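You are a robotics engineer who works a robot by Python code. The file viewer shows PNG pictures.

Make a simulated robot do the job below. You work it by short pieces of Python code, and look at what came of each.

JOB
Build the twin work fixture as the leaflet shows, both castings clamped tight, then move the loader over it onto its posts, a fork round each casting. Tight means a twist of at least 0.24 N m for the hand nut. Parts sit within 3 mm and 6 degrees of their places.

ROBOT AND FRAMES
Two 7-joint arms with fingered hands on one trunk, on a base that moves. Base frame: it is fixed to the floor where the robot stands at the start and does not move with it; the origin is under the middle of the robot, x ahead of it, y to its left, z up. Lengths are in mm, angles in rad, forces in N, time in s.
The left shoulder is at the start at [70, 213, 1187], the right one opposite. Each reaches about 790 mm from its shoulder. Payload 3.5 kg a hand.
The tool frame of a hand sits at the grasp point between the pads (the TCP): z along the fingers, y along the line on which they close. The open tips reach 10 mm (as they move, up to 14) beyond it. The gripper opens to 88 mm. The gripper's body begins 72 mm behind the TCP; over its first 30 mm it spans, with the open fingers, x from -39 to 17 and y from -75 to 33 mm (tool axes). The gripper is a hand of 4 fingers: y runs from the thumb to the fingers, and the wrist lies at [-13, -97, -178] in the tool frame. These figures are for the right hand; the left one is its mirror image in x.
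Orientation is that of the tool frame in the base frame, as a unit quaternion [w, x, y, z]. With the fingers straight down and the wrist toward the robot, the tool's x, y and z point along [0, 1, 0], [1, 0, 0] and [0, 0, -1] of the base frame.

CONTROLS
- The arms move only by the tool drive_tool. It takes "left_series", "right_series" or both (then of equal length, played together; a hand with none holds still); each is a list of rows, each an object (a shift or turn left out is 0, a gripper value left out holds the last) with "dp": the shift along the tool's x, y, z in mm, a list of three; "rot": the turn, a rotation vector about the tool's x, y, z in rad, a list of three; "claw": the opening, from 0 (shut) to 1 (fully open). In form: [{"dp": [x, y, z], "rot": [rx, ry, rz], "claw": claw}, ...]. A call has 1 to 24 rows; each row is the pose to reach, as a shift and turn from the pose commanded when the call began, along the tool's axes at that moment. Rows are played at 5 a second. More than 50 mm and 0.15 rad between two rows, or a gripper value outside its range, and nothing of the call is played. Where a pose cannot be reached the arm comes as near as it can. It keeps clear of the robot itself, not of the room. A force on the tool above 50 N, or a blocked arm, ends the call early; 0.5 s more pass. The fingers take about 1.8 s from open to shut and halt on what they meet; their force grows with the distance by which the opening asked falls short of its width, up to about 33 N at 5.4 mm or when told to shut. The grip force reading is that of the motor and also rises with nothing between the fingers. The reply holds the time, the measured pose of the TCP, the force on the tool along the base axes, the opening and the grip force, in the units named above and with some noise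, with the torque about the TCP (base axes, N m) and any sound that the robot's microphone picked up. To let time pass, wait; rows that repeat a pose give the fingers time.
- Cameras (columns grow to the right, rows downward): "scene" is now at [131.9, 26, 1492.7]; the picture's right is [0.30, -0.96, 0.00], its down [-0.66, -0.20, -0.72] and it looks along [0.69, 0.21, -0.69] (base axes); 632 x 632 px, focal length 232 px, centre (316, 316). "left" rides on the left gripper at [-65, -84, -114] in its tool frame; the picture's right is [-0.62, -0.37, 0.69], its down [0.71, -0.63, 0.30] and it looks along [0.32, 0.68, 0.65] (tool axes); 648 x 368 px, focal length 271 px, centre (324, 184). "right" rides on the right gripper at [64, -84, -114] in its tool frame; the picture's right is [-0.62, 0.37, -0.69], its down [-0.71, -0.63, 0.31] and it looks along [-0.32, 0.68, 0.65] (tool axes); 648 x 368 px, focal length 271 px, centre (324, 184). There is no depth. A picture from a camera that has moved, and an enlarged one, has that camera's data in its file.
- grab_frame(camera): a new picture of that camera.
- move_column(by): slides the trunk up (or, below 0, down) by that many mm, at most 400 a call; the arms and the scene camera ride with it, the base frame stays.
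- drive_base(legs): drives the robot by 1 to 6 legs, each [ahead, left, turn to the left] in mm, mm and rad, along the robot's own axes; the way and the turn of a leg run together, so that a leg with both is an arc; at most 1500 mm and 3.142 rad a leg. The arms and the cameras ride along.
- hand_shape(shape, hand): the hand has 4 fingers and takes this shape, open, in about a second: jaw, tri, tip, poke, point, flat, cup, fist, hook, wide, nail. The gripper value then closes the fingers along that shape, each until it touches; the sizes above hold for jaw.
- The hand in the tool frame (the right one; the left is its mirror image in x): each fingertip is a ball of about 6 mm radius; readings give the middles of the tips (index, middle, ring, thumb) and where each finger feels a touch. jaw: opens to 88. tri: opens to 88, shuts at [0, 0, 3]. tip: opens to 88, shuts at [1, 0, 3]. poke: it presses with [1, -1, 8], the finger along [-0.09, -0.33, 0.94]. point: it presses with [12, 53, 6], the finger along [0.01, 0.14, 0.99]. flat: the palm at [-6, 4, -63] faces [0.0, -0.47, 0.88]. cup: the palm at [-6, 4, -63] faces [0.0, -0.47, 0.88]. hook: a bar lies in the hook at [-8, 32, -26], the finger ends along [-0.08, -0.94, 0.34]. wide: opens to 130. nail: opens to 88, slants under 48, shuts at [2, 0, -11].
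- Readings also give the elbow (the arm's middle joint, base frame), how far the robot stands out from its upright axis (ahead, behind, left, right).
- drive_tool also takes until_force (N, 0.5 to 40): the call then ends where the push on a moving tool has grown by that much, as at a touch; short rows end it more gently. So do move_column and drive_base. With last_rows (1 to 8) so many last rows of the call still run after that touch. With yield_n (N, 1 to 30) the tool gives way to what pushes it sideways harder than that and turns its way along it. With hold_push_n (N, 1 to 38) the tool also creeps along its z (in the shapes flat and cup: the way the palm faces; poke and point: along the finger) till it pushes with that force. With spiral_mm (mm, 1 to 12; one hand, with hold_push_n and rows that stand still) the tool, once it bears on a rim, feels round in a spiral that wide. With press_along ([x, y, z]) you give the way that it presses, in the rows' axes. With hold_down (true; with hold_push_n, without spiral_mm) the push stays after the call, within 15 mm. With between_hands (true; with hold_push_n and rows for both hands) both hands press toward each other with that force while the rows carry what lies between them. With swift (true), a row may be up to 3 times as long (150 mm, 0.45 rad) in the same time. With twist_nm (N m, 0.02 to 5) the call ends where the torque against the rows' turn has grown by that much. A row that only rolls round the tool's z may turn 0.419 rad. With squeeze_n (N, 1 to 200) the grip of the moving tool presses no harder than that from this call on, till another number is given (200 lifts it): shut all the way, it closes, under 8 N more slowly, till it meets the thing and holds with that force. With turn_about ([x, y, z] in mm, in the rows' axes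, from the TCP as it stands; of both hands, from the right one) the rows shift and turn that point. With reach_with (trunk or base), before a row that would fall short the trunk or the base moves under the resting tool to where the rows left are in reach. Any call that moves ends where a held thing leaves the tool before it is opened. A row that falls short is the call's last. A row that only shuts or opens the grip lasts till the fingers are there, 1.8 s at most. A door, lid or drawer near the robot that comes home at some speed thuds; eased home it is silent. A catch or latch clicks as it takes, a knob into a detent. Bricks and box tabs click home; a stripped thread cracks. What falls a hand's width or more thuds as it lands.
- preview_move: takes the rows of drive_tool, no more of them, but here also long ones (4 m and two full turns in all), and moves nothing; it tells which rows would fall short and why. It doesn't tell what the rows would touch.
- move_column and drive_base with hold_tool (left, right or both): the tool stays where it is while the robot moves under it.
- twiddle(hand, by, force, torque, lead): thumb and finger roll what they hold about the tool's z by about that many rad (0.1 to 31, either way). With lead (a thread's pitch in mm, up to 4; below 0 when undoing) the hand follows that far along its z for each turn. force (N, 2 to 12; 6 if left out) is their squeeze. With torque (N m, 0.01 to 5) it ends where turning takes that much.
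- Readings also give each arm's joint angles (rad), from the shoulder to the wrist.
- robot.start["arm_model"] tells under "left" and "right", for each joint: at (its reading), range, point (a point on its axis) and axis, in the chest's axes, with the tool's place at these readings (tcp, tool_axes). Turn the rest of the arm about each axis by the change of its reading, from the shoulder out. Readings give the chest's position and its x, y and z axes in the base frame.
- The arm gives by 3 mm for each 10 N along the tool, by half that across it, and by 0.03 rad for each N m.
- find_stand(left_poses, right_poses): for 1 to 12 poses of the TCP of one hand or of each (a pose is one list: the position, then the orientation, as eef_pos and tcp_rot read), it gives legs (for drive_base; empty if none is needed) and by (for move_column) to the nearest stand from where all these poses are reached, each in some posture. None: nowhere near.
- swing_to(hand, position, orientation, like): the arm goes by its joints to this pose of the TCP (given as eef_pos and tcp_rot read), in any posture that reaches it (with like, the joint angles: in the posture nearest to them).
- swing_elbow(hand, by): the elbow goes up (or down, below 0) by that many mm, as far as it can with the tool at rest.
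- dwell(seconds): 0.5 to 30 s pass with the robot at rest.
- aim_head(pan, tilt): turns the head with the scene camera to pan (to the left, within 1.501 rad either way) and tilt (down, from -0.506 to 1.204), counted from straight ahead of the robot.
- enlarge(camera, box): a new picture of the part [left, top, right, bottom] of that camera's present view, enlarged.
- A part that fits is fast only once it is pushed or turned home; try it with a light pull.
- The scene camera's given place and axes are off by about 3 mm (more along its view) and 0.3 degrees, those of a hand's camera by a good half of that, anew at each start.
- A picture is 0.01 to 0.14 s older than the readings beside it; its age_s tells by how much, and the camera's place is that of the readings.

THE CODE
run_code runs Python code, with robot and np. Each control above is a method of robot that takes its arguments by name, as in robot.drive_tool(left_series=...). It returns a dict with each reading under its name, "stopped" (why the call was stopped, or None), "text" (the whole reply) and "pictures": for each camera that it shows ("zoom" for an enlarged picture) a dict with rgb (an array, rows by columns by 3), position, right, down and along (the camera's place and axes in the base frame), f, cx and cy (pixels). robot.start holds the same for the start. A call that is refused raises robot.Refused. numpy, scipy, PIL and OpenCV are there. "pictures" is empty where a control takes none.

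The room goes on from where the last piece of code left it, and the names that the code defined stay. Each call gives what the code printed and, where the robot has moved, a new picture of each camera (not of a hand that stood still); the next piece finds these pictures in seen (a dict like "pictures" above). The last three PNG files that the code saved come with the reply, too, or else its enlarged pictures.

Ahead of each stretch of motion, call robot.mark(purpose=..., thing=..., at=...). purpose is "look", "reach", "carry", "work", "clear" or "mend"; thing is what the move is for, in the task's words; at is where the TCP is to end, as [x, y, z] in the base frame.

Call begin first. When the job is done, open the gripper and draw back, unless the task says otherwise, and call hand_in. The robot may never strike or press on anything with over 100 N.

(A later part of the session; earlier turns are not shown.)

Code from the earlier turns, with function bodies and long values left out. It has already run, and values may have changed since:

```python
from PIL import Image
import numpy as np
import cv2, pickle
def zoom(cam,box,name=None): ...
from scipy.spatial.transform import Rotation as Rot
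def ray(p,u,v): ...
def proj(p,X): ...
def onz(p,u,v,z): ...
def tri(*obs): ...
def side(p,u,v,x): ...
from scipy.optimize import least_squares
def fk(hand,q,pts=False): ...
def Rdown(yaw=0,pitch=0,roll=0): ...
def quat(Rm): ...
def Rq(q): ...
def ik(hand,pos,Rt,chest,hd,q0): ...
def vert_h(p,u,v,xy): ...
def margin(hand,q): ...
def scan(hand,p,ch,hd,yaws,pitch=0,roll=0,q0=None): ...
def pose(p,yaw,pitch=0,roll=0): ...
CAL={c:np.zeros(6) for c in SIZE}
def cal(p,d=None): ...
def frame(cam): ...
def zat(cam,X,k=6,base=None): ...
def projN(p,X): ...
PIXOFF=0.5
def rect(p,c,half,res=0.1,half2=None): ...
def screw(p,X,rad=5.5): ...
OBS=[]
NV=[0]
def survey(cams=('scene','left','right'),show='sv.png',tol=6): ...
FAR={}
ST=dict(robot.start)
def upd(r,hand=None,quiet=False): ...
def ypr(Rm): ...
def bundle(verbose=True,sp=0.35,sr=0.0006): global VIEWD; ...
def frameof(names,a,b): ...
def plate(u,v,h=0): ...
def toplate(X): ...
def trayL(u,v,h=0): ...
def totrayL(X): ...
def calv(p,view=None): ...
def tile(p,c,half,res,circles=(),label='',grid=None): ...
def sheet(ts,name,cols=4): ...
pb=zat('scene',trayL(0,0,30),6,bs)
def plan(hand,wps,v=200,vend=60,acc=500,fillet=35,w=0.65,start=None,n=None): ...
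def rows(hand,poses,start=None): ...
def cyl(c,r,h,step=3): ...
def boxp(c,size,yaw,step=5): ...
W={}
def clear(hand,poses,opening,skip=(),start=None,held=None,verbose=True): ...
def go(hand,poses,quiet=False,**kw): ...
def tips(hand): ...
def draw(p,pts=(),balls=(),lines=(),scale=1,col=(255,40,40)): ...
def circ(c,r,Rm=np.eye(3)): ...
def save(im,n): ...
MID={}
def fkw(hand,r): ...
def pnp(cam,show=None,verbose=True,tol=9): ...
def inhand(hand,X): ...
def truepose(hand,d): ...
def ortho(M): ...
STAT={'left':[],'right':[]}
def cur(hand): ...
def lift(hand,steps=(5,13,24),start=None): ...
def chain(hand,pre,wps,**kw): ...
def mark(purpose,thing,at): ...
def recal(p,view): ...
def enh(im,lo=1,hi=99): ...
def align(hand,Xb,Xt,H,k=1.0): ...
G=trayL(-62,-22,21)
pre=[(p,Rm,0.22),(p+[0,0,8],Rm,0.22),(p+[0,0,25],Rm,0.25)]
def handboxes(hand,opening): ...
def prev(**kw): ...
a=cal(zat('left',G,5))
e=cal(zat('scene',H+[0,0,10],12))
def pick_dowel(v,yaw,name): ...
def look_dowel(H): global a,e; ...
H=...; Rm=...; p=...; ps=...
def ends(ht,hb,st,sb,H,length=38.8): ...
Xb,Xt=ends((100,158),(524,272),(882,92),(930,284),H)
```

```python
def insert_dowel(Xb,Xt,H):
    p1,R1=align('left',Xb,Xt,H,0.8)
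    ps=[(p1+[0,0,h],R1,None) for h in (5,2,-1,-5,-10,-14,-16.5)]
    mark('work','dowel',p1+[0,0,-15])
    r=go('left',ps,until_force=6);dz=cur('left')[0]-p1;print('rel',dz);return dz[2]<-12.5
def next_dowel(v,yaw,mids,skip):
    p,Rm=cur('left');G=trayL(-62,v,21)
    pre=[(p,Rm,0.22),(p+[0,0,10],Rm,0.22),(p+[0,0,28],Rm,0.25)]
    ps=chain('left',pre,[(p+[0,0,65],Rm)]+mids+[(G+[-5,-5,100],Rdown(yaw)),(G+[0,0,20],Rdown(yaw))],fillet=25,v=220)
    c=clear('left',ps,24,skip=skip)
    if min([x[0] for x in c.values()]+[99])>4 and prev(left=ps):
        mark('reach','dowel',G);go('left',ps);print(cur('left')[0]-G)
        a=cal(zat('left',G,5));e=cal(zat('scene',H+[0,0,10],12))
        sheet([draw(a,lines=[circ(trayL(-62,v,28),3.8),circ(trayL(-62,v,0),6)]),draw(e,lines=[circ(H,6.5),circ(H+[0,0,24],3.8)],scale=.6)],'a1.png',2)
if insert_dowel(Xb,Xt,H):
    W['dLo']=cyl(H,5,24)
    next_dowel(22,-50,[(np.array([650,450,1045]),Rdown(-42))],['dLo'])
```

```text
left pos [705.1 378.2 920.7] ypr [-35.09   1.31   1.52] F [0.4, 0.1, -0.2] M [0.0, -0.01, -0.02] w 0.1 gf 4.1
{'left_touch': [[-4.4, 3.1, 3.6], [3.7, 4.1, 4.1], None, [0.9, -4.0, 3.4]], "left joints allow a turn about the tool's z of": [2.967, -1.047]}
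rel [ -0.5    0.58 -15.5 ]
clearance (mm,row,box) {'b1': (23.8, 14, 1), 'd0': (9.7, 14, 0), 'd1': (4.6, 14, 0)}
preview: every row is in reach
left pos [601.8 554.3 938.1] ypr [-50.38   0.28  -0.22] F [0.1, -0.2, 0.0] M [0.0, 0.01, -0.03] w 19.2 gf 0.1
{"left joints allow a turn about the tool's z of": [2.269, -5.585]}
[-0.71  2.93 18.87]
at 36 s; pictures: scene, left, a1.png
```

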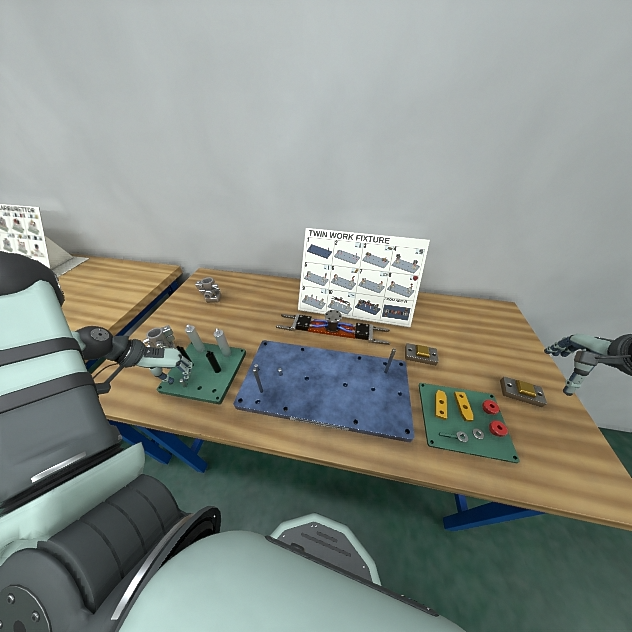

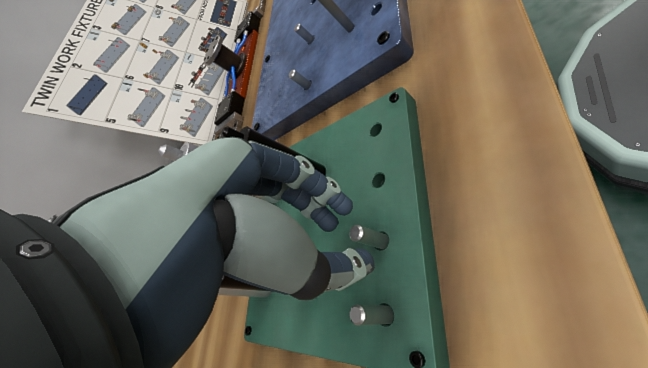

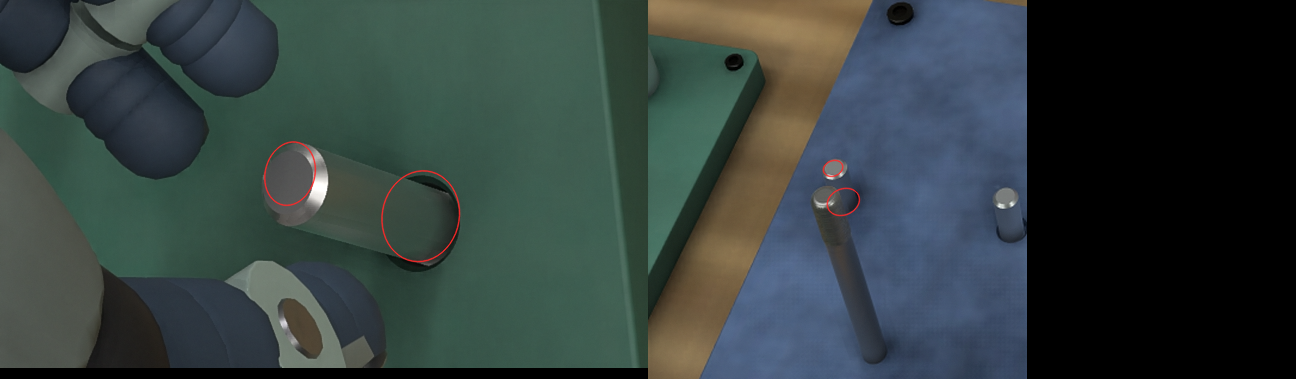

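```python
def carry_dowel(uv,yaw,mids):
    global H
    p,Rm=cur('left');H=plate(*uv);X=H+[0,0,42]
    ps=chain('left',lift('left'),[(p+[0,0,75],Rm)]+mids+[(X+[0,0,45],Rdown(yaw)),(X,Rdown(yaw))],fillet=30,v=225)
    c=clear('left',ps,12,held=([-6,-6,0],[6,6,34]));print(len(ps))
    if min([x[0] for x in c.values()]+[99])>6 and prev(left=ps):
        mark('carry','dowel',plate(*uv,17));go('left',ps);look_dowel(H)
if pick_dowel(22,-50,'d1'):
    carry_dowel((0,-132),-45,[(np.array([625,490,1060]),Rdown(-48)),(np.array([705,280,1060]),Rdown(-45)),(np.array([735,110,1030]),Rdown(-45))])
```

```text
left pos [603.9 550.6 921.1] ypr [-49.87  -0.04  -0.11] F [0.5, 0.1, -0.2] M [0.0, 0.01, 0.01] w 0.0 gf 4.6
{'left_touch': [[-4.2, 5.1, 3.0], [5.5, 4.9, 4.0], None, [0.3, -3.3, 3.3]], "left joints allow a turn about the tool's z of": [2.269, -5.411]}
[[-7.2, 7.4, 3.8], [8.2, 7.3, 4.1], [21.1, -6.3, -50.7], [-0.8, -7.3, 3.1]] [ 0.94 -0.92 -4.93]
clearance (mm,row,box) {'b1': (21.6, 1, 2), 'd0': (14.5, 2, 0)}
21
preview: every row is in reach
left pos [745.4  42.9 938.8] ypr [-45.08  -0.02   0.26] F [-0.7, 0.4, -0.8] M [0.03, 0.02, 0.04] w 0.0 gf 6.3
{'left_touch': [[-4.2, 4.9, 2.6], [5.2, 4.4, 3.8], None, [1.2, -1.5, 2.9]], "left joints allow a turn about the tool's z of": [2.618, -0.349]}
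tcp-H [-0.74 -0.94 37.96] view [-0.07 -0.26  0.3   0.   -0.   -0.  ]
at 44 s; pictures: scene, left, a1.png
```

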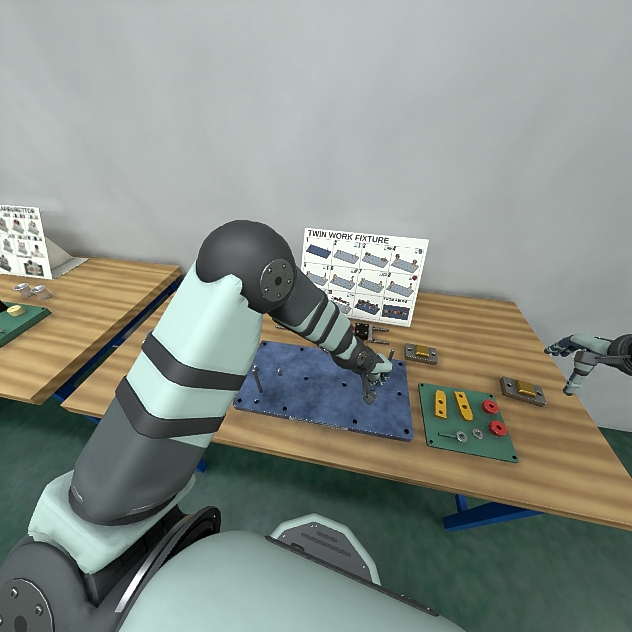

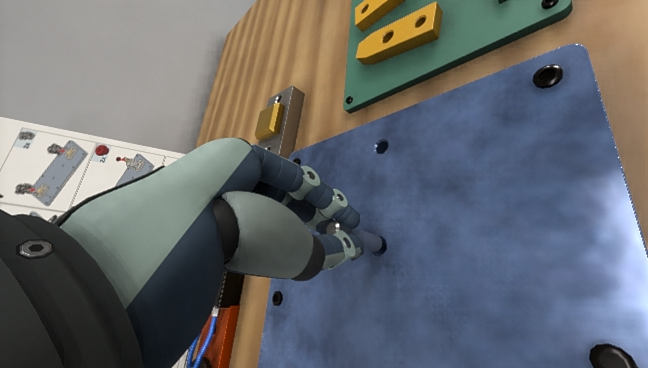

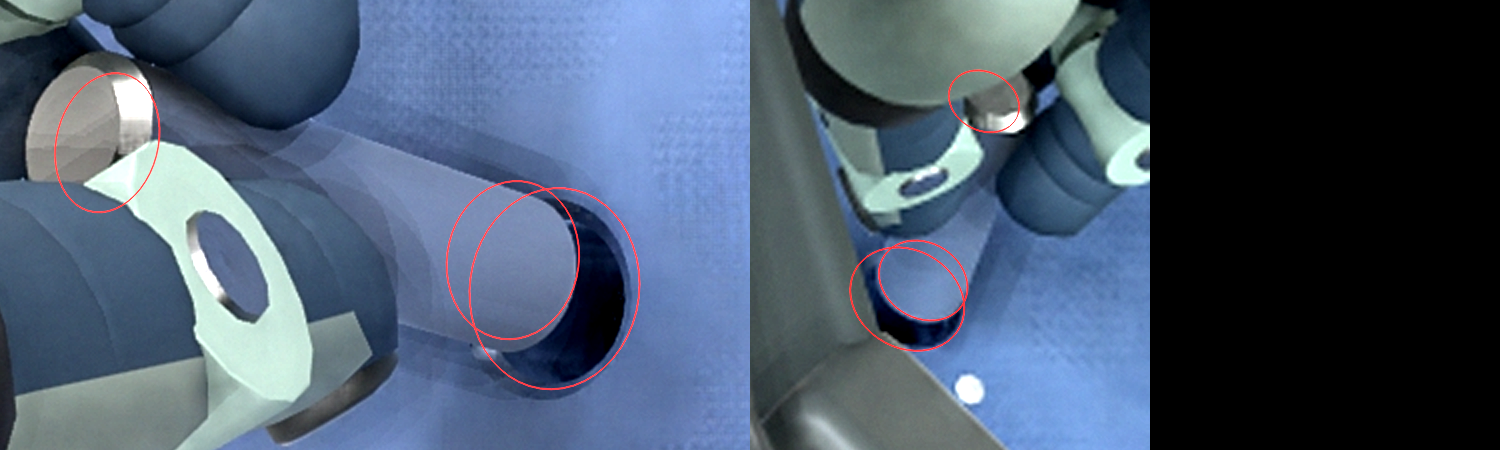

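```python
Xb,Xt=ends((75,136),(512,269),(995,98),(920,280),H)
if np.linalg.norm((Xb-H)[:2])<3 and insert_dowel(Xb,Xt,H):
    W['dRi']=cyl(H,5,24)
    next_dowel(66,-16,[(np.array([730,130,1040]),Rdown(-45)),(np.array([695,300,1060]),Rdown(-38)),(np.array([615,520,1060]),Rdown(-22))],['dRi'])
```

```text
top [-0.28 -1.2  46.59] foot [-2.09 -0.18  7.84] in hand [ 0.14  0.48 -8.63] [-0.38 -1.41 30.12] res [ 0.3 -0.2 -0.  -0.  -0.4 -0.5 -0.1  0.   0.   0.  -0.4 -0. ]
left pos [745.6  45.7 918.7] ypr [-45.09   2.1    0.87] F [-3.0, 0.2, 1.3] M [0.03, 0.01, -0.02] w 0.0 gf 5.8
STOPPED: stopped in row 7 (left hand): the force on the tool changed by as much as was asked; the commanded pose now lies on the row's line, as far along as the tool got
{'left_touch': [[-3.7, 5.0, 2.5], [4.9, 3.7, 4.2], None, [0.7, -3.2, 3.4]], "left joints allow a turn about the tool's z of": [2.618, -0.349], 'stopped in row 7 (left hand)': "the force on the tool changed by as much as was asked; the commanded pose now lies on the row's line, as far along as the tool got"}
rel [ -0.42   0.07 -14.32]
clearance (mm,row,box) {'b1': (21.5, 22, 1), 'd0': (5.0, 22, 0)}
preview: every row is in reach
left pos [598.6 594.7 937.3] ypr [-15.85   0.14   0.18] F [-0.2, -0.6, -0.1] M [-0.01, -0.02, -0.02] w 18.7 gf 0.0
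{"left joints allow a turn about the tool's z of": [2.793, -5.061]}
[ 2.24 -0.23 19.2 ]
at 53 s; pictures: scene, left, a1.png
```

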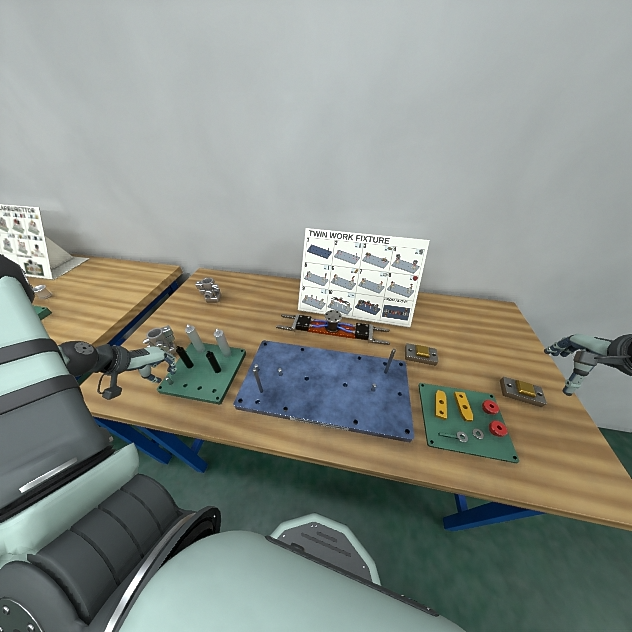

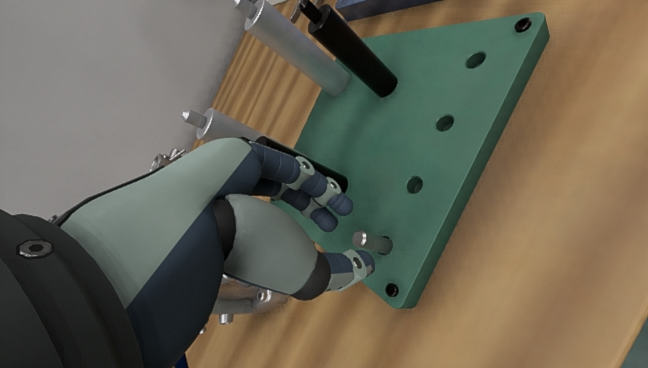

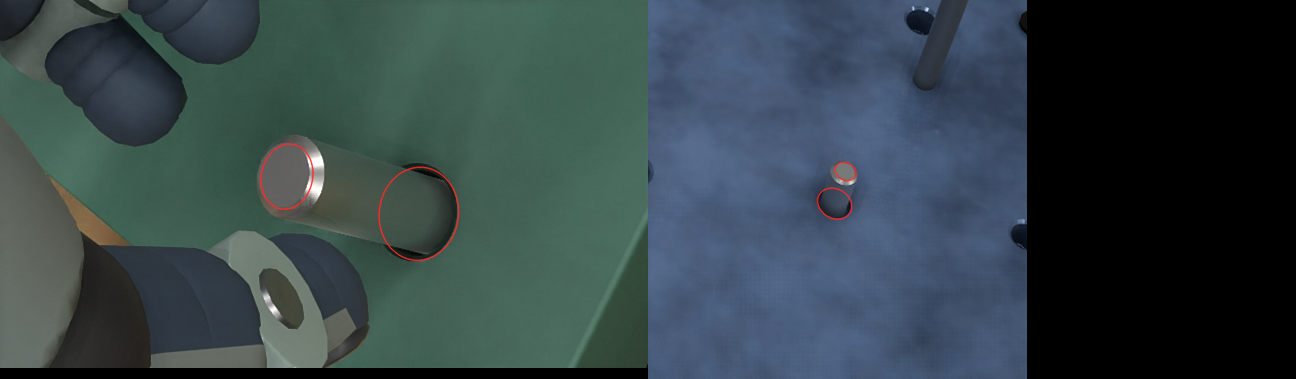

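```python
def carry_dowel(uv,yaw,mids,h=47):
    global H
    p,Rm=cur('left');H=plate(*uv);X=H+[0,0,h]
    ps=chain('left',lift('left'),[(p+[0,0,75],Rm)]+mids+[(X+[0,0,40],Rdown(yaw)),(X,Rdown(yaw))],fillet=35,v=238)
    c=clear('left',ps,12,held=([-6,-6,0],[6,6,34]));print(len(ps))
    if min([x[0] for x in c.values()]+[99])>6 and len(ps)<25 and prev(left=ps):
        mark('carry','dowel',plate(*uv,17));go('left',ps);look_dowel(H)
if pick_dowel(66,-16,'d0'):
    carry_dowel((0,-204),-50,[(np.array([615,520,1055]),Rdown(-22)),(np.array([700,290,1055]),Rdown(-42)),(np.array([735,60,1030]),Rdown(-50))])
```

```text
left pos [597.1 595.7 920. ] ypr [-15.85   0.14   0.18] F [-0.3, 0.4, 0.5] M [-0.01, 0.0, 0.01] w 3.5 gf 4.2
{'left_touch': [[-3.2, 5.3, 2.9], [2.9, 4.6, 2.8], None, [-1.3, -2.4, 2.0]], "left joints allow a turn about the tool's z of": [2.793, -5.061]}
[[-7.5, 8.8, 3.3], [7.8, 7.0, 3.0], [21.2, -5.7, -50.0], [0.3, -6.4, 2.4]] [-1.02  0.58 -5.36]
clearance (mm,row,box) {'studL': (24.1, 11, 5), 'b1': (22.1, 1, 1)}
22
preview: every row is in reach
left pos [751.9 -26.4 949.8] ypr [-50.12  -0.01  -0.36] F [-0.8, -0.3, 0.1] M [-0.04, 0.02, 0.01] w 3.5 gf 6.1
{'left_touch': [[-4.2, 5.3, 3.1], [4.1, 5.1, 3.7], None, [0.4, -1.6, 2.3]], "left joints allow a turn about the tool's z of": [1.745, -0.349]}
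tcp-H [-1.92 -1.3  48.43] view [-0.13 -0.09 -0.53  0.   -0.    0.  ]
at 60 s; pictures: scene, left, a1.png
```

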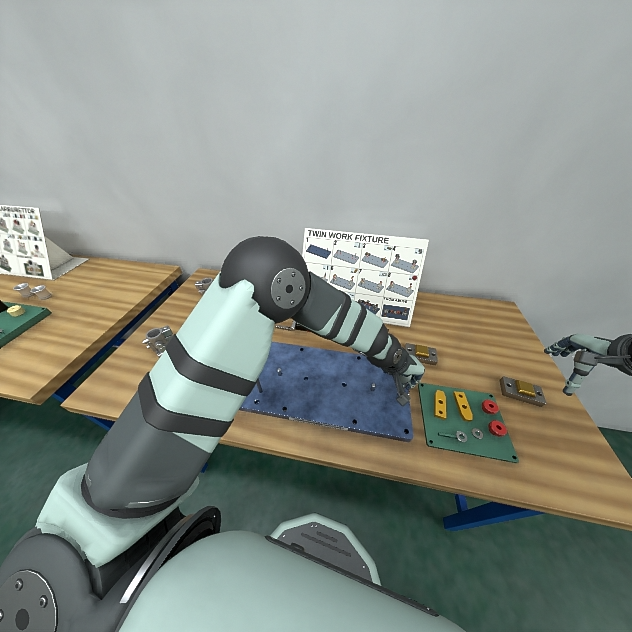

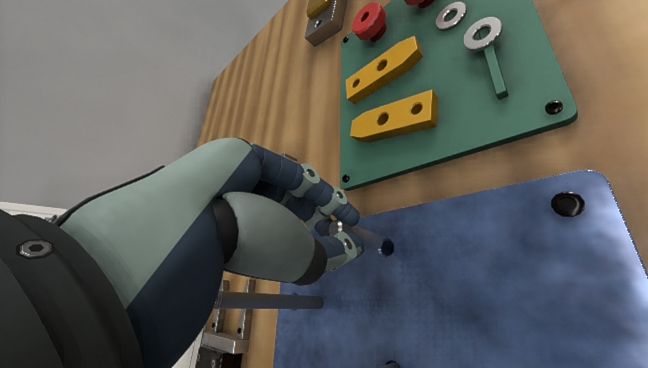

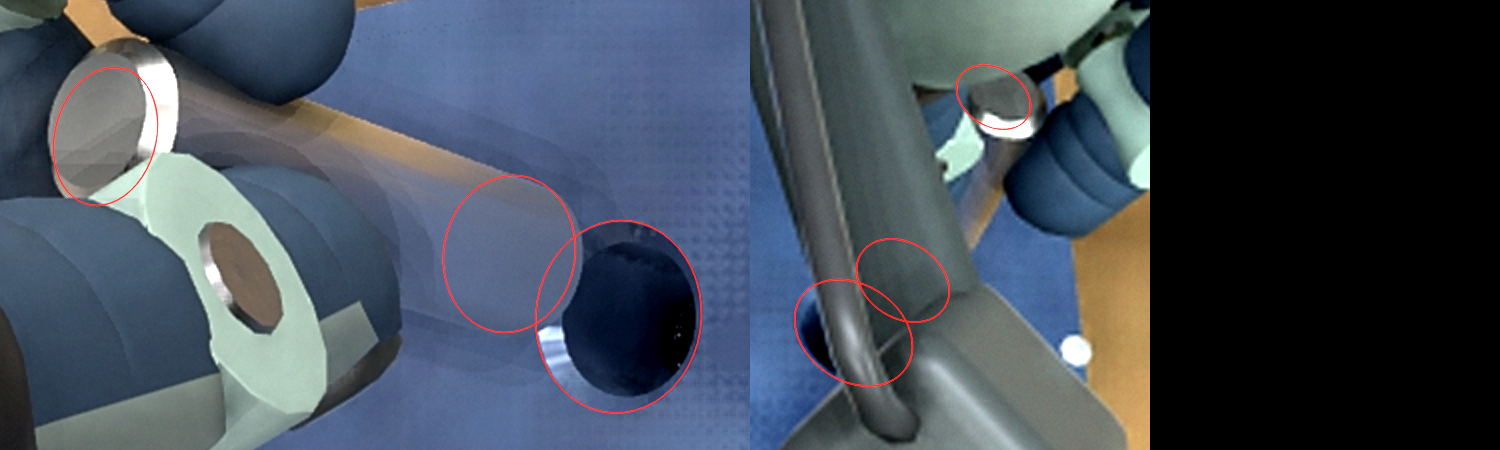

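```python
Xb,Xt=ends((98,123),(517,253),(1002,100),None,H)
vl=NV[0];bl=frame('left');LV={}
for n,X in dict(s1=[765,-133,895],s2=[775,-190,895],w=[700,-195,892],n1=[790,-250,905],nest2=[880,-360,895]).items():
    q=zat('left',X,3,bl)
    if q is not None: q['view']=vl;LV[n]=q
if np.linalg.norm((Xb-H)[:2])<3.5:
    print(insert_dowel(Xb,Xt,H));W['dRo']=cyl(H,5,24)
br=frame('right');RV={}
for n,X in dict(nest1=[925,-88,900],nest2=[875,-355,900],s1=[765,-133,895],s2=[775,-190,895],w2=[715,-217,890],n1=[790,-252,905],n2=[735,-258,905]).items():
    q=zat('right',X,4 if 'nest' in n else 3,br)
    if q is not None: q['view']=9;RV[n]=q
sheet([RV['nest1']['rgb'],RV['nest2']['rgb'],MID['nest1']['rgb'],MID['nest2']['rgb']],'a1.png',2)
```

```text
top [-1.62 -2.01 55.59] foot [-2.95 -1.43 16.81] in hand [-0.29  0.72 -7.16] [-0.6  -0.52 31.62] res [ 0.2 -0.1 -0.   0.  -0.1 -0.2  0.  -0.  -0.2 -0.1]
left pos [754.9 -23.3 918.8] ypr [-50.38   1.54   0.54] F [-0.5, 0.8, 1.9] M [0.0, -0.03, -0.01] w 3.6 gf 6.1
{'left_touch': [[-4.0, 5.2, 2.5], [3.4, 4.8, 2.8], None, [-0.1, -1.5, 2.3]], "left joints allow a turn about the tool's z of": [1.745, -0.524]}
rel [  0.62   0.99 -14.87]
True
at 62 s; pictures: scene, left, a1.png
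```

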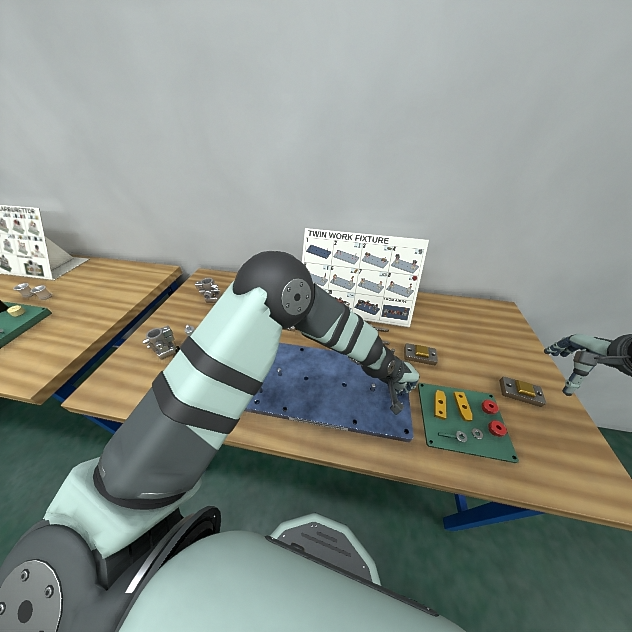

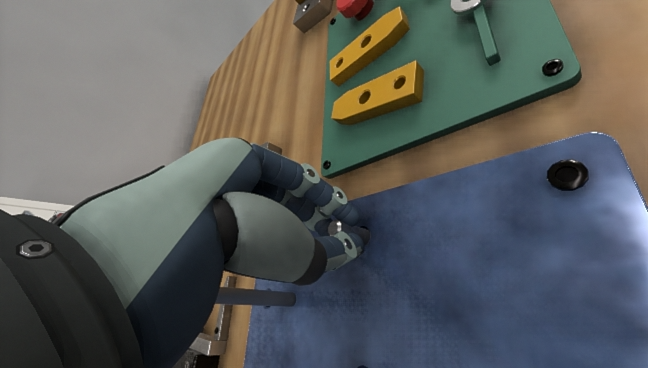

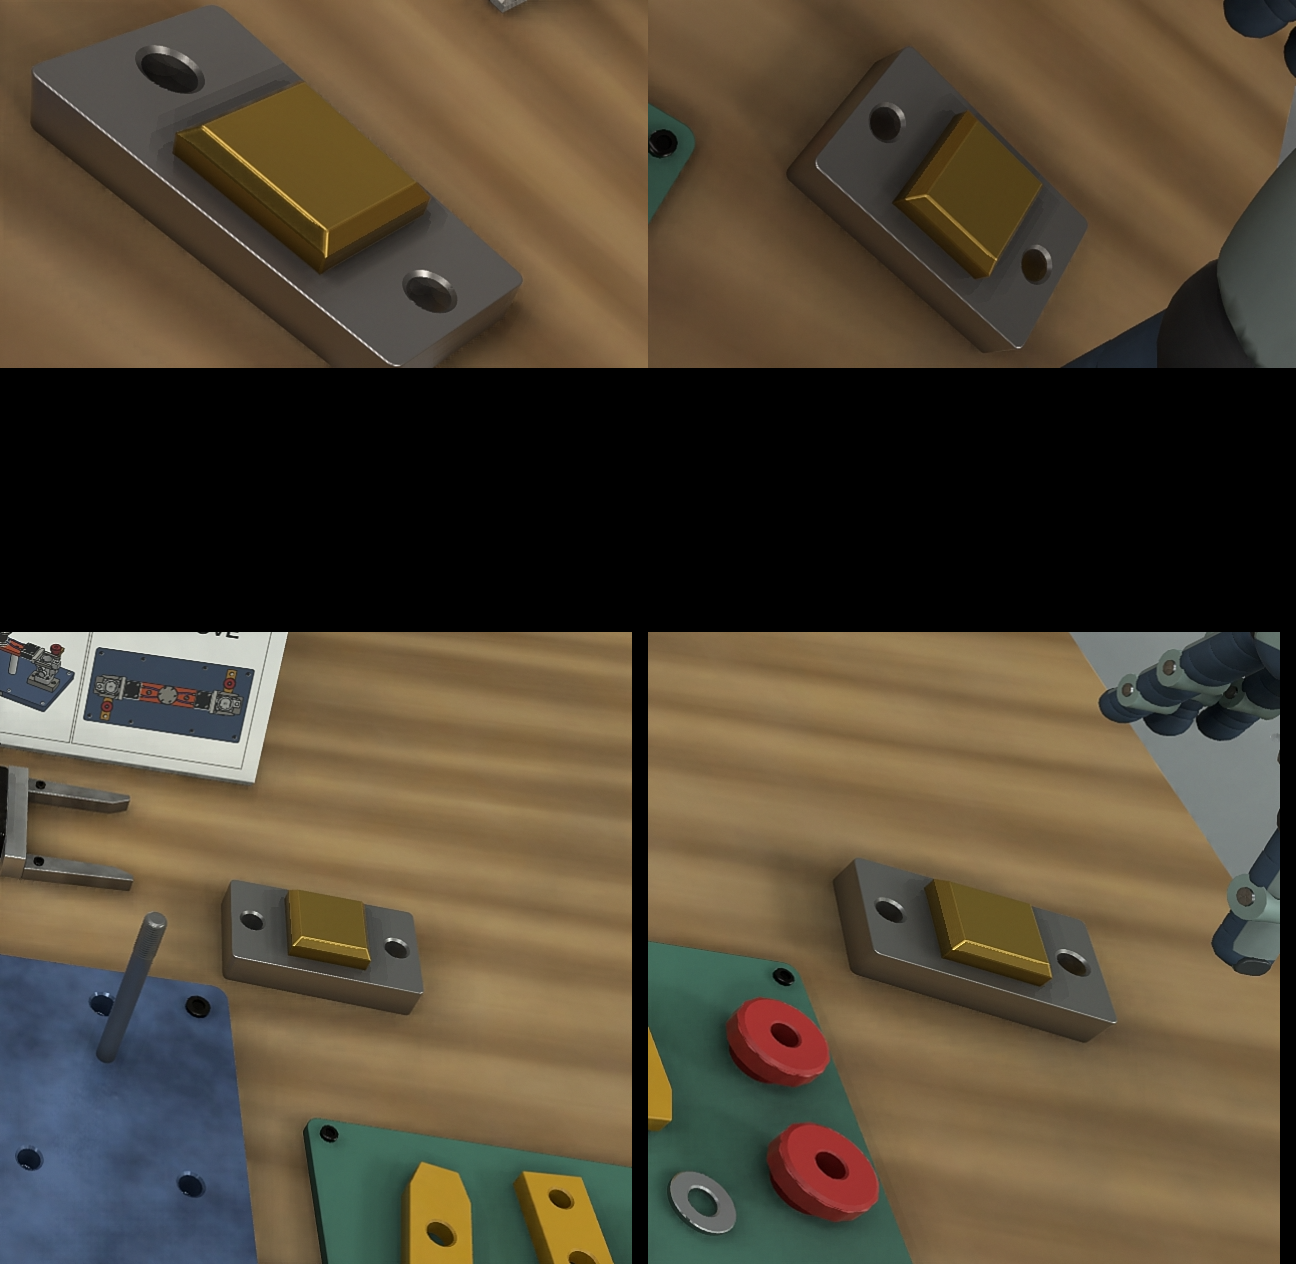

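```python
R1_=calv(RV['nest1'],9);R2_=calv(RV['nest2'],9);S1=calv(MID['nest1'],7);S2=calv(MID['nest2'],7)
def T_(*o):
    X,er=tri(*o);print(X,er);return X
n1a=T_((R1_,170,69),(S1,252,920-632));n1b=T_((R1_,430,291),(S1,397,948-632))
n2a=T_((R2_,888-648,122),(S2,890-648,910-632));n2b=T_((R2_,1037-648,264),(S2,1073-648,962-632))
print(np.linalg.norm(n1a-n1b),np.linalg.norm(n2a-n2b))
def Rz(d): return Rot.from_euler('z',d,degrees=True).as_matrix()
def rectl(c,yaw,su,sv,h=0): return np.array([np.array(c)+Rz(yaw)@[a_*su/2,b_*sv/2,h] for a_,b_ in[(1,1),(1,-1),(-1,-1),(-1,1),(1,1)]])
def nestlines(c,yaw):
    return [rectl(c,yaw,44,96),rectl(c,yaw,44,96,-22),rectl(c,yaw,32,38,0),rectl(c,yaw,32,38,7),rectl(c,yaw,26,32,10)]+[circ(c+Rz(yaw)@[0,s*36,0],6.5) for s in(1,-1)]
N={}
for k,(u,v) in {'nest1':(n1a,n1b),'nest2':(n2a,n2b)}.items():
    d=u-v;N[k]=[(u+v)/2,np.degrees(np.arctan2(-d[0],d[1]))]
print(N)
sheet([draw(R1_,lines=nestlines(*N['nest1'])),draw(R2_,lines=nestlines(*N['nest2'])),draw(S1,lines=nestlines(*N['nest1']),scale=2)[440:810,330:978],draw(S2,lines=nestlines(*N['nest2']),scale=2)[440:830,330:978]],'a1.png',2)
print(plate(0,0))
```

```text
[919.42 -50.35 898.98] [0.05, 0.05]
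[ 922.19 -122.59  899.9 ] [0.05, 0.05]
[ 873.4  -319.75  898.55] [0.05, 0.05]
[ 867.69 -391.04  899.72] [0.03, 0.03]
72.30074634353525 71.52517255523796
{'nest1': [array([920.8 , -86.47, 899.44]), np.float64(2.1967189402432457)], 'nest2': [array([ 870.54, -355.39,  899.13]), np.float64(-4.581008557306018)]}
[729.39 176.16 900.87]
at 62 s; pictures: a1.png
```

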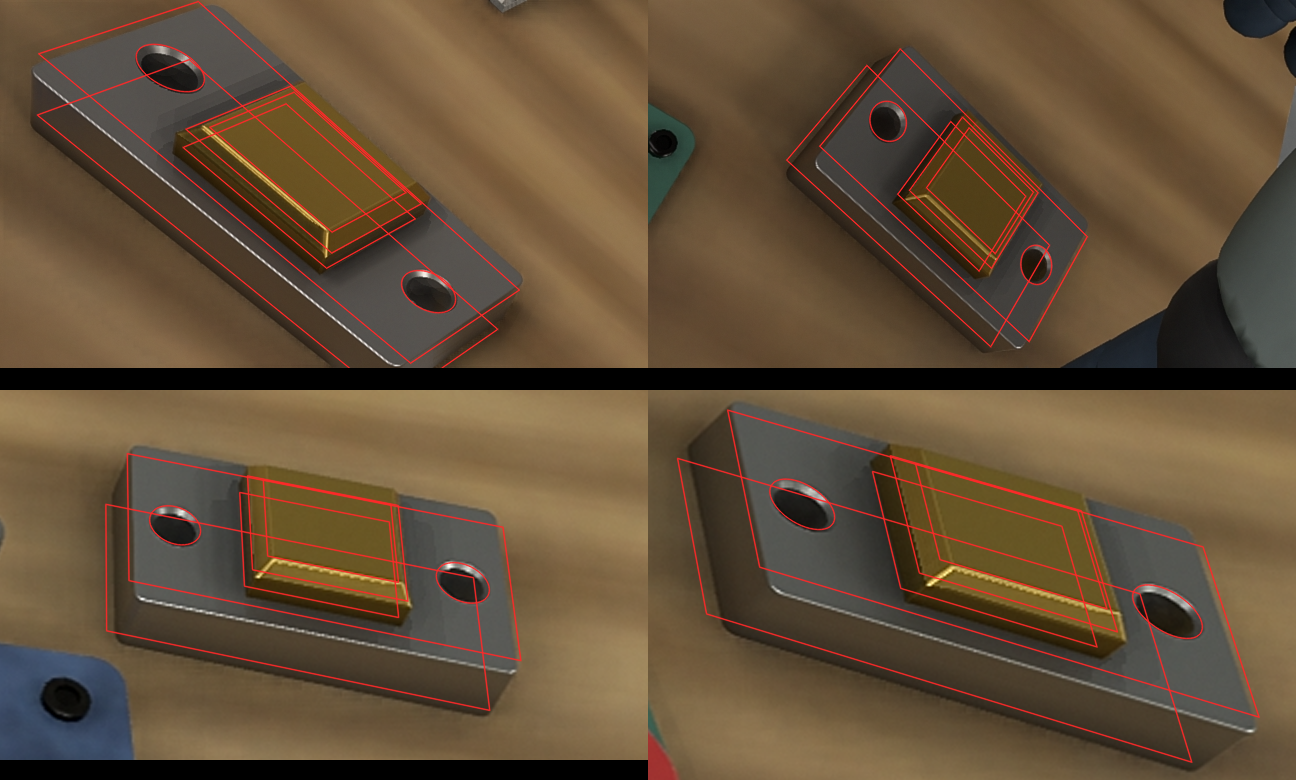

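```python
def rectR(p,c,yaw,hu,hv,res=0.2,grid=10):
    """top view in a frame turned by yaw: up=+u, left=+v, with a mm grid"""
    n=int(2*hu/res);m=int(2*hv/res)
    U=hu-(np.arange(n)+.5)*res;V=hv-(np.arange(m)+.5)*res
    X=np.array(c)+U[:,None,None]*Rz(yaw)[:,0]+V[None,:,None]*Rz(yaw)[:,1]
    uv=(projN(p,X)-PIXOFF).astype(np.float32)
    im=cv2.remap(p['rgb'],uv[...,0],uv[...,1],cv2.INTER_CUBIC,borderValue=(60,0,60)).copy()
    if grid:
        for u in np.arange(-(hu//grid)*grid,hu+1,grid):
            for v in np.arange(-(hv//grid)*grid,hv+1,grid):
                cv2.drawMarker(im,(int((hv-v)/res),int((hu-u)/res)),(255,255,0) if u==0 and v==0 else (0,255,255),cv2.MARKER_CROSS,5,1)
    return im
ts=[]
for k,ps_ in (('nest1',(R1_,S1)),('nest2',(R2_,S2))):
    c,yaw=N[k];c=np.r_[c[:2],900.5]
    for q in ps_: ts.append(rectR(q,c,yaw,35,60))
c,yaw=N['nest1']
ts+=[rectR(R1_,np.r_[c[:2],911.5],yaw,35,60),rectR(S1,np.r_[c[:2],911.5],yaw,35,60)]
sheet(ts,'a1.png',2)
```

```text
at 62 s; pictures: a1.png
```

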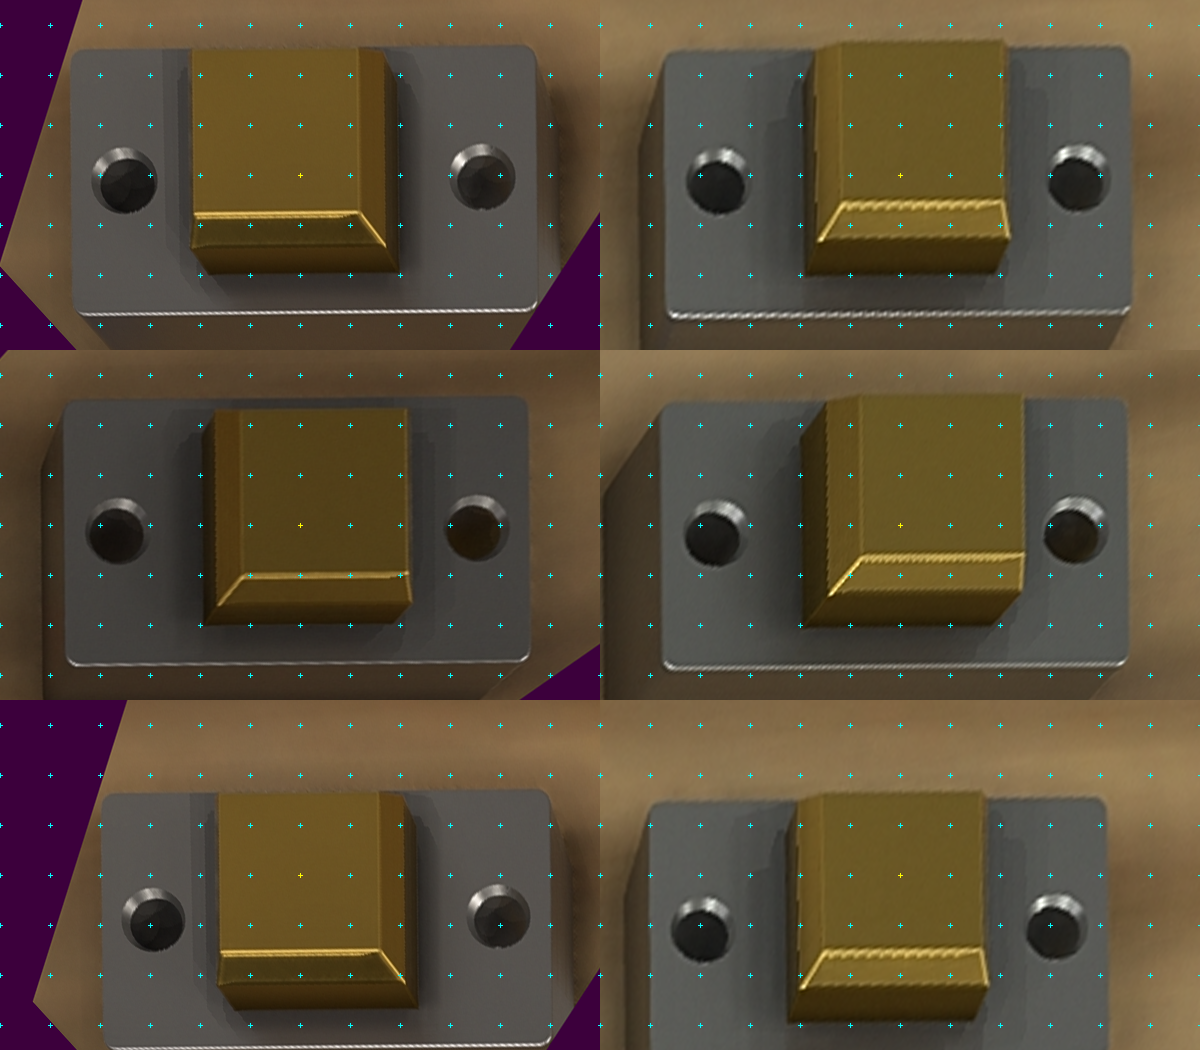

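```python
import os
im=Image.open('136_zoom.png');print(im.info)
print(sorted(os.listdir('.'))[-30:])
```

```text
Traceback (most recent call last):
  File "code43", line 3, in <module>
    im=Image.open('136_zoom.png');print(im.info)
FileNotFoundError: [Errno 2] No such file or directory: '136_zoom.png'
at 62 s; pictures: none, as the robot has not moved
```

```python
q=dict([o for o in OBS if o['view']==4][0]['p']);k=632/130;q.update(f=232.5*k,cx=(316-70)*k,cy=(316-212.5)*k);q=cal(q)
p0=np.array([641.1,488,1203.3]);R0=Rdown(0)
def ony(q,u,v,y):
    o,d=ray(q,u,v);return o+d*(y-o[1])/d[1]
for n,uv,x in [('thumbtip',(362,497),0),('thumb back',(320,440),0),('thumb back2',(305,370),0),('thenar',(290,297),0),('palm low',(240,285),0),('ring low',(200,310),10),('ring',(235,200),13),('idx tip',(566,350),-7),('knuckle',(468,230),-7),('pip',(535,295),-7),('cam fl',(263,345),-64),('cam rl',(122,332),-64),('cam tr',(130,265),-64)]:
    print(n,R0.T@(ony(q,*uv,488+x)-p0))
a=zoom('scene',[350,330,440,420],'a1')
a=zoom('scene',[532,305,632,405],'a2')
```

```text
thumbtip [  0.   -51.82   2.23]
thumb back [  0.   -52.39 -26.15]
thumb back2 [  0.   -43.07 -50.33]
thenar [  0.   -33.67 -74.14]
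palm low [ -0.   -45.02 -85.87]
ring low [ 10.   -54.49 -80.37]
ring [  13.    -24.09 -102.94]
idx tip [-7.   49.9   4.42]
knuckle [ -7.    33.14 -63.55]
pip [ -7.    47.66 -25.13]
cam fl [ -64.    -83.21 -102.49]
cam rl [ -64.   -109.18 -124.35]
cam tr [ -64.    -98.36 -137.05]
at 62 s; pictures: a1.png, a2.png
```

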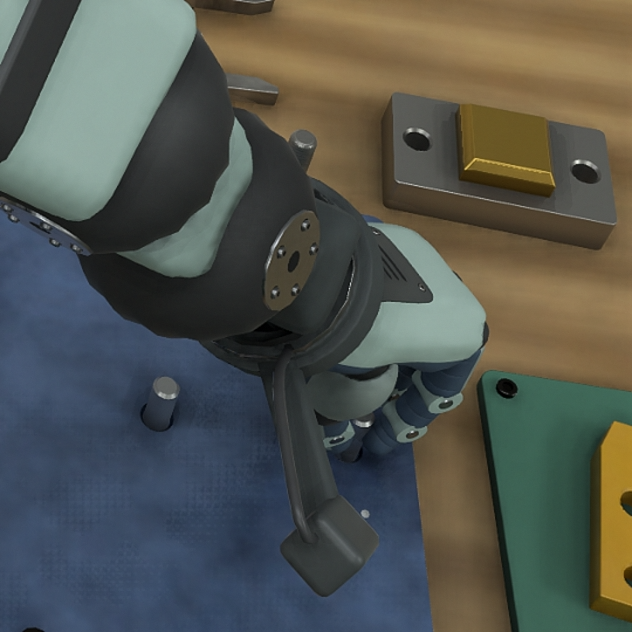

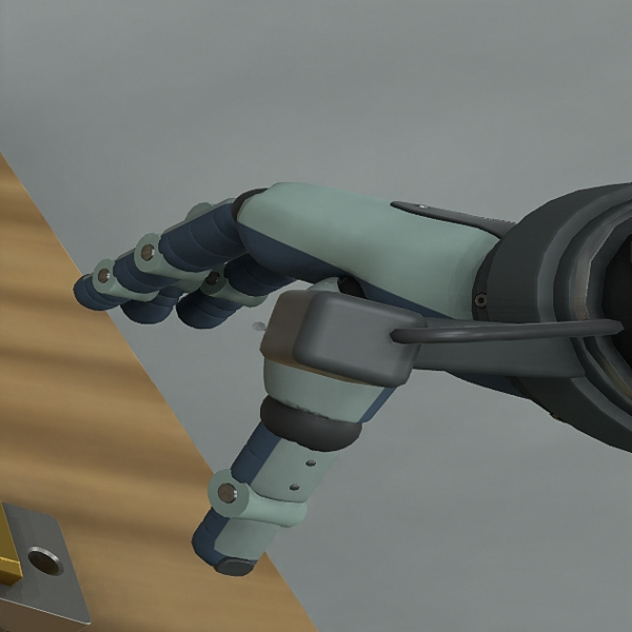

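```python
qR_=np.array(ST['right_joint angles']);qL_=np.array(ST['left_joint angles'])
print(Rdown(0,0,20)[:,2],Rdown(0,0,-20)[:,2])
for ch,hd in (([264,76,1186],0),([290,140,1186],7),([310,170,1186],10),([310,130,1186],15)):
    print(ch,hd)
    print('  nest1',scan('right',[920,-86,895],ch,hd,[2],0,20,qR_),'nest2',scan('right',[870,-355,893],ch,hd,[-5],0,0,qR_),'L',scan('right',plate(0,168,14),ch,hd,[7],0,20,qR_),scan('right',plate(0,168,140),ch,hd,[7],0,20,qR_),'R',scan('right',plate(0,-168,12),ch,hd,[7],0,0,qR_))
    print('  strapL',scan('right',plate(-70,168,90),ch,hd,[7,50,97],0,0,qR_),'strapR',scan('right',plate(70,-168,90),ch,hd,[-83,7,97],0,0,qR_),'pick',scan('right',[770,-135,895],ch,hd,[-83,7,97],0,0,qR_),scan('right',[770,-190,895],ch,hd,[-83,7,97],0,0,qR_))
rp=[pose([920,-86,895],2,0,20),pose([870,-355,893],-5),pose(plate(0,168,14),7,0,20),pose(plate(0,168,140),7,0,20),pose(plate(0,-168,12),7)]
print(robot.find_stand(right_poses=rp)['text'])
B1=calv(MID['castB'],7);B0=calv(FAR['castB'],1);A0=calv(FAR['castA'],1);A1=calv(pb,4)
sheet([B0['rgb'],B1['rgb'],A0['rgb'],A1['rgb']],'a1.png',2)
```

```text
[ 0.    0.34 -0.94] [ 0.   -0.34 -0.94]
[264, 76, 1186] 0
  nest1 2:ok(0.87) nest2 -5:ok(1.00) L 7:ok(0.03) 7:11 R 7:ok(0.51)
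  strapL 7:74 50:2 97:ok(0.03) strapR -83:32 7:ok(0.58) 97:ok(0.66) pick -83:ok(0.11) 7:ok(0.51) 97:ok(0.97) -83:ok(0.15) 7:ok(0.54) 97:ok(0.96)
[290, 140, 1186] 7
  nest1 2:ok(1.02) nest2 -5:ok(0.78) L 7:ok(0.13) 7:ok(0.22) R 7:ok(0.22)
  strapL 7:16 50:ok(0.19) 97:ok(0.36) strapR -83:ok(0.03) 7:ok(0.45) 97:ok(0.75) pick -83:ok(0.18) 7:ok(0.36) 97:ok(0.77) -83:ok(0.21) 7:ok(0.29) 97:ok(0.75)
[310, 170, 1186] 10
  nest1 2:ok(0.90) nest2 -5:ok(0.53) L 7:ok(0.22) 7:ok(0.31) R 7:ok(0.09)
  strapL 7:ok(0.03) 50:ok(0.28) 97:ok(0.50) strapR -83:ok(0.03) 7:ok(0.30) 97:ok(0.61) pick -83:ok(0.21) 7:ok(0.10) 97:ok(0.60) -83:ok(0.20) 7:ok(0.03) 97:ok(0.60)
[310, 130, 1186] 15
  nest1 2:ok(0.80) nest2 -5:ok(0.53) L 7:ok(0.19) 7:ok(0.28) R 7:ok(0.04)
  strapL 7:7 50:ok(0.24) 97:ok(0.48) strapR -83:ok(0.03) 7:ok(0.25) 97:ok(0.56) pick -83:ok(0.20) 7:ok(0.06) 97:ok(0.43) -83:ok(0.20) 7:ok(0.03) 97:ok(0.41)
legs: [[0.0, 0.0, 0.524]]
by: -200.0
at 62 s; pictures: scene, a1.png
```

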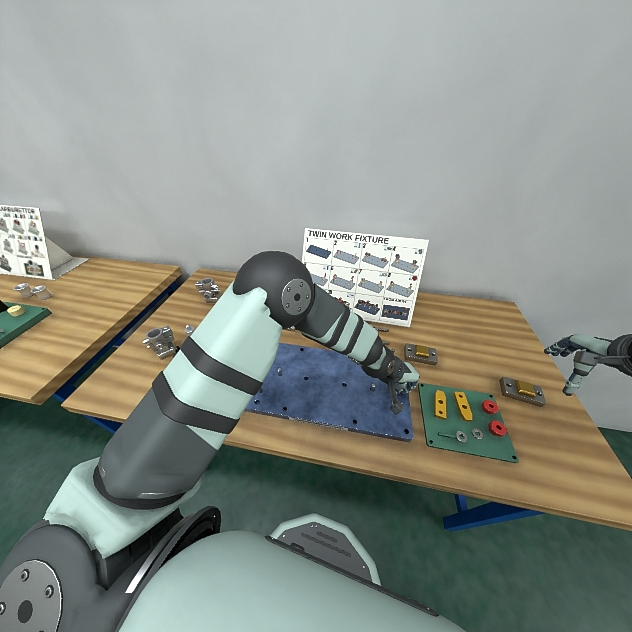

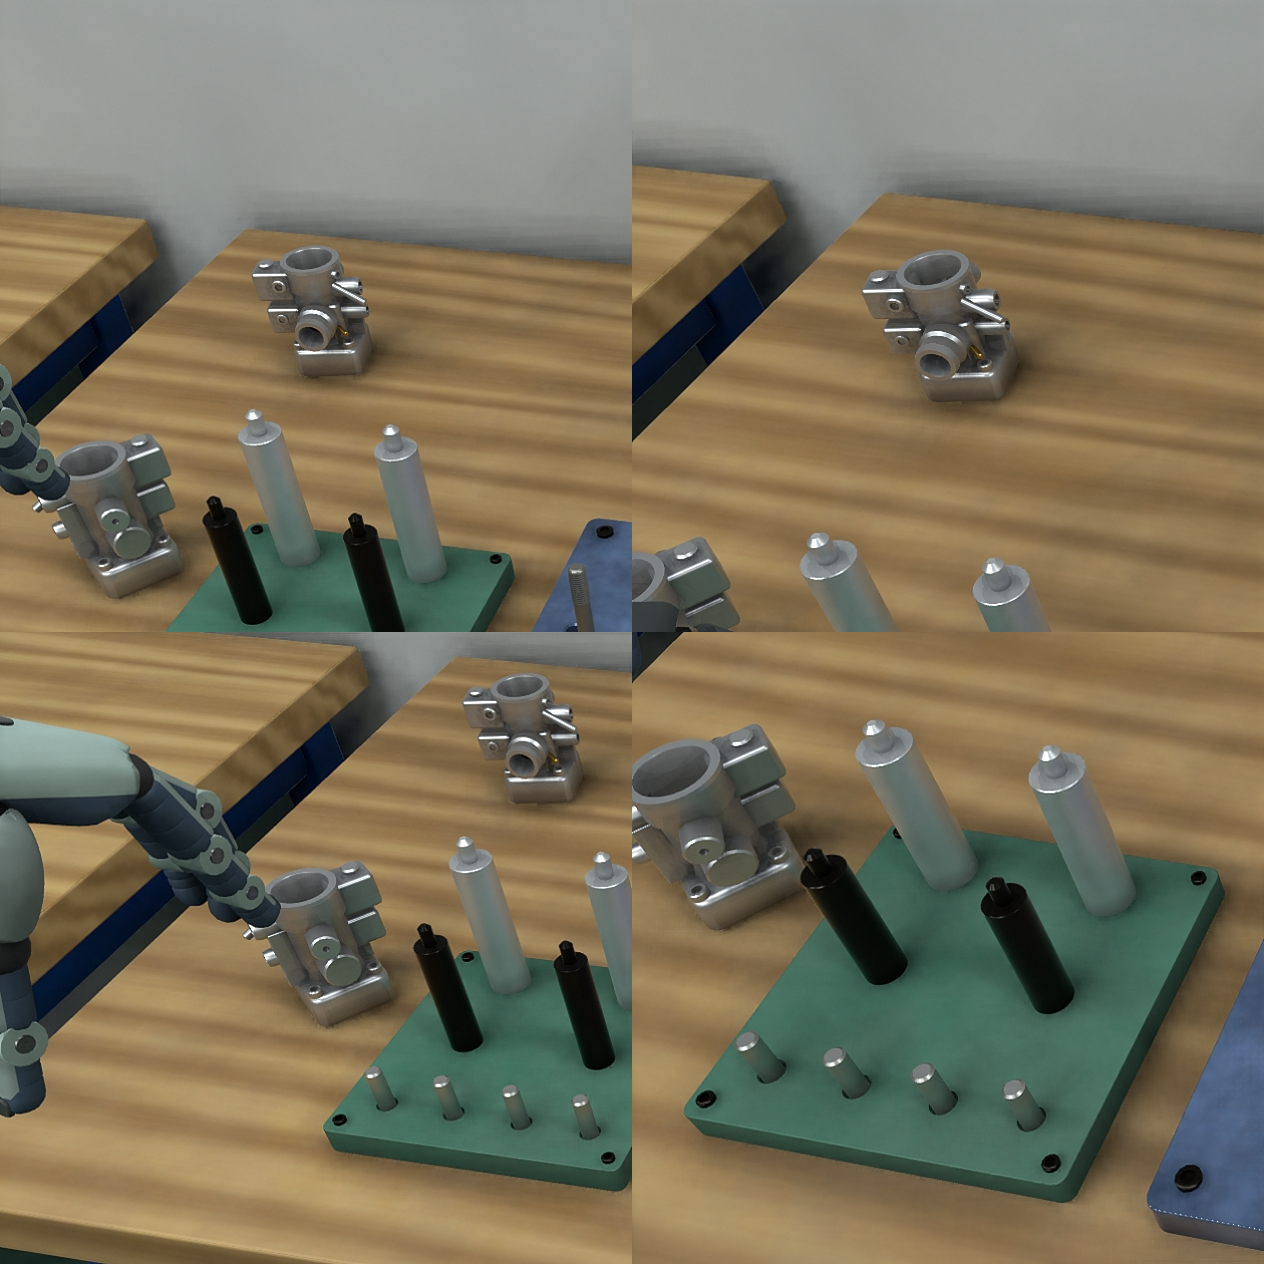

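```python
cB=T_((B0,310,259),(B1,933-632,269));cA=T_((A0,303,887-632),(A1,675-632,772-632))
lB=T_((B0,264,264),(B1,880-632,277));lA=T_((A0,348,871-632),(A1,742-632,741-632))
print('lug dir',np.degrees(np.arctan2(*(lB-cB)[1::-1])),np.degrees(np.arctan2(*(lA-cA)[1::-1])),np.linalg.norm((lB-cB)[:2]),np.linalg.norm((lA-cA)[:2]))
sheet([rectR(B1,cB,20,60,60),rectR(B0,cB,20,60,60),rectR(A0,cA,-35,60,60),rectR(A1,cA,-35,60,60)],'a1.png',2)
```

```text
[972.12 719.01 968.35] [0.3, 0.3]
[692.81 698.76 970.78] [0.07, 0.07]
[958.97 751.6  964.83] [0.72, 0.72]
[724.99 691.91 963.03] [0.51, 0.51]
lug dir 111.98229799917492 -12.016039924671098 35.14414005264376 32.898986843276184
at 62 s; pictures: a1.png
```

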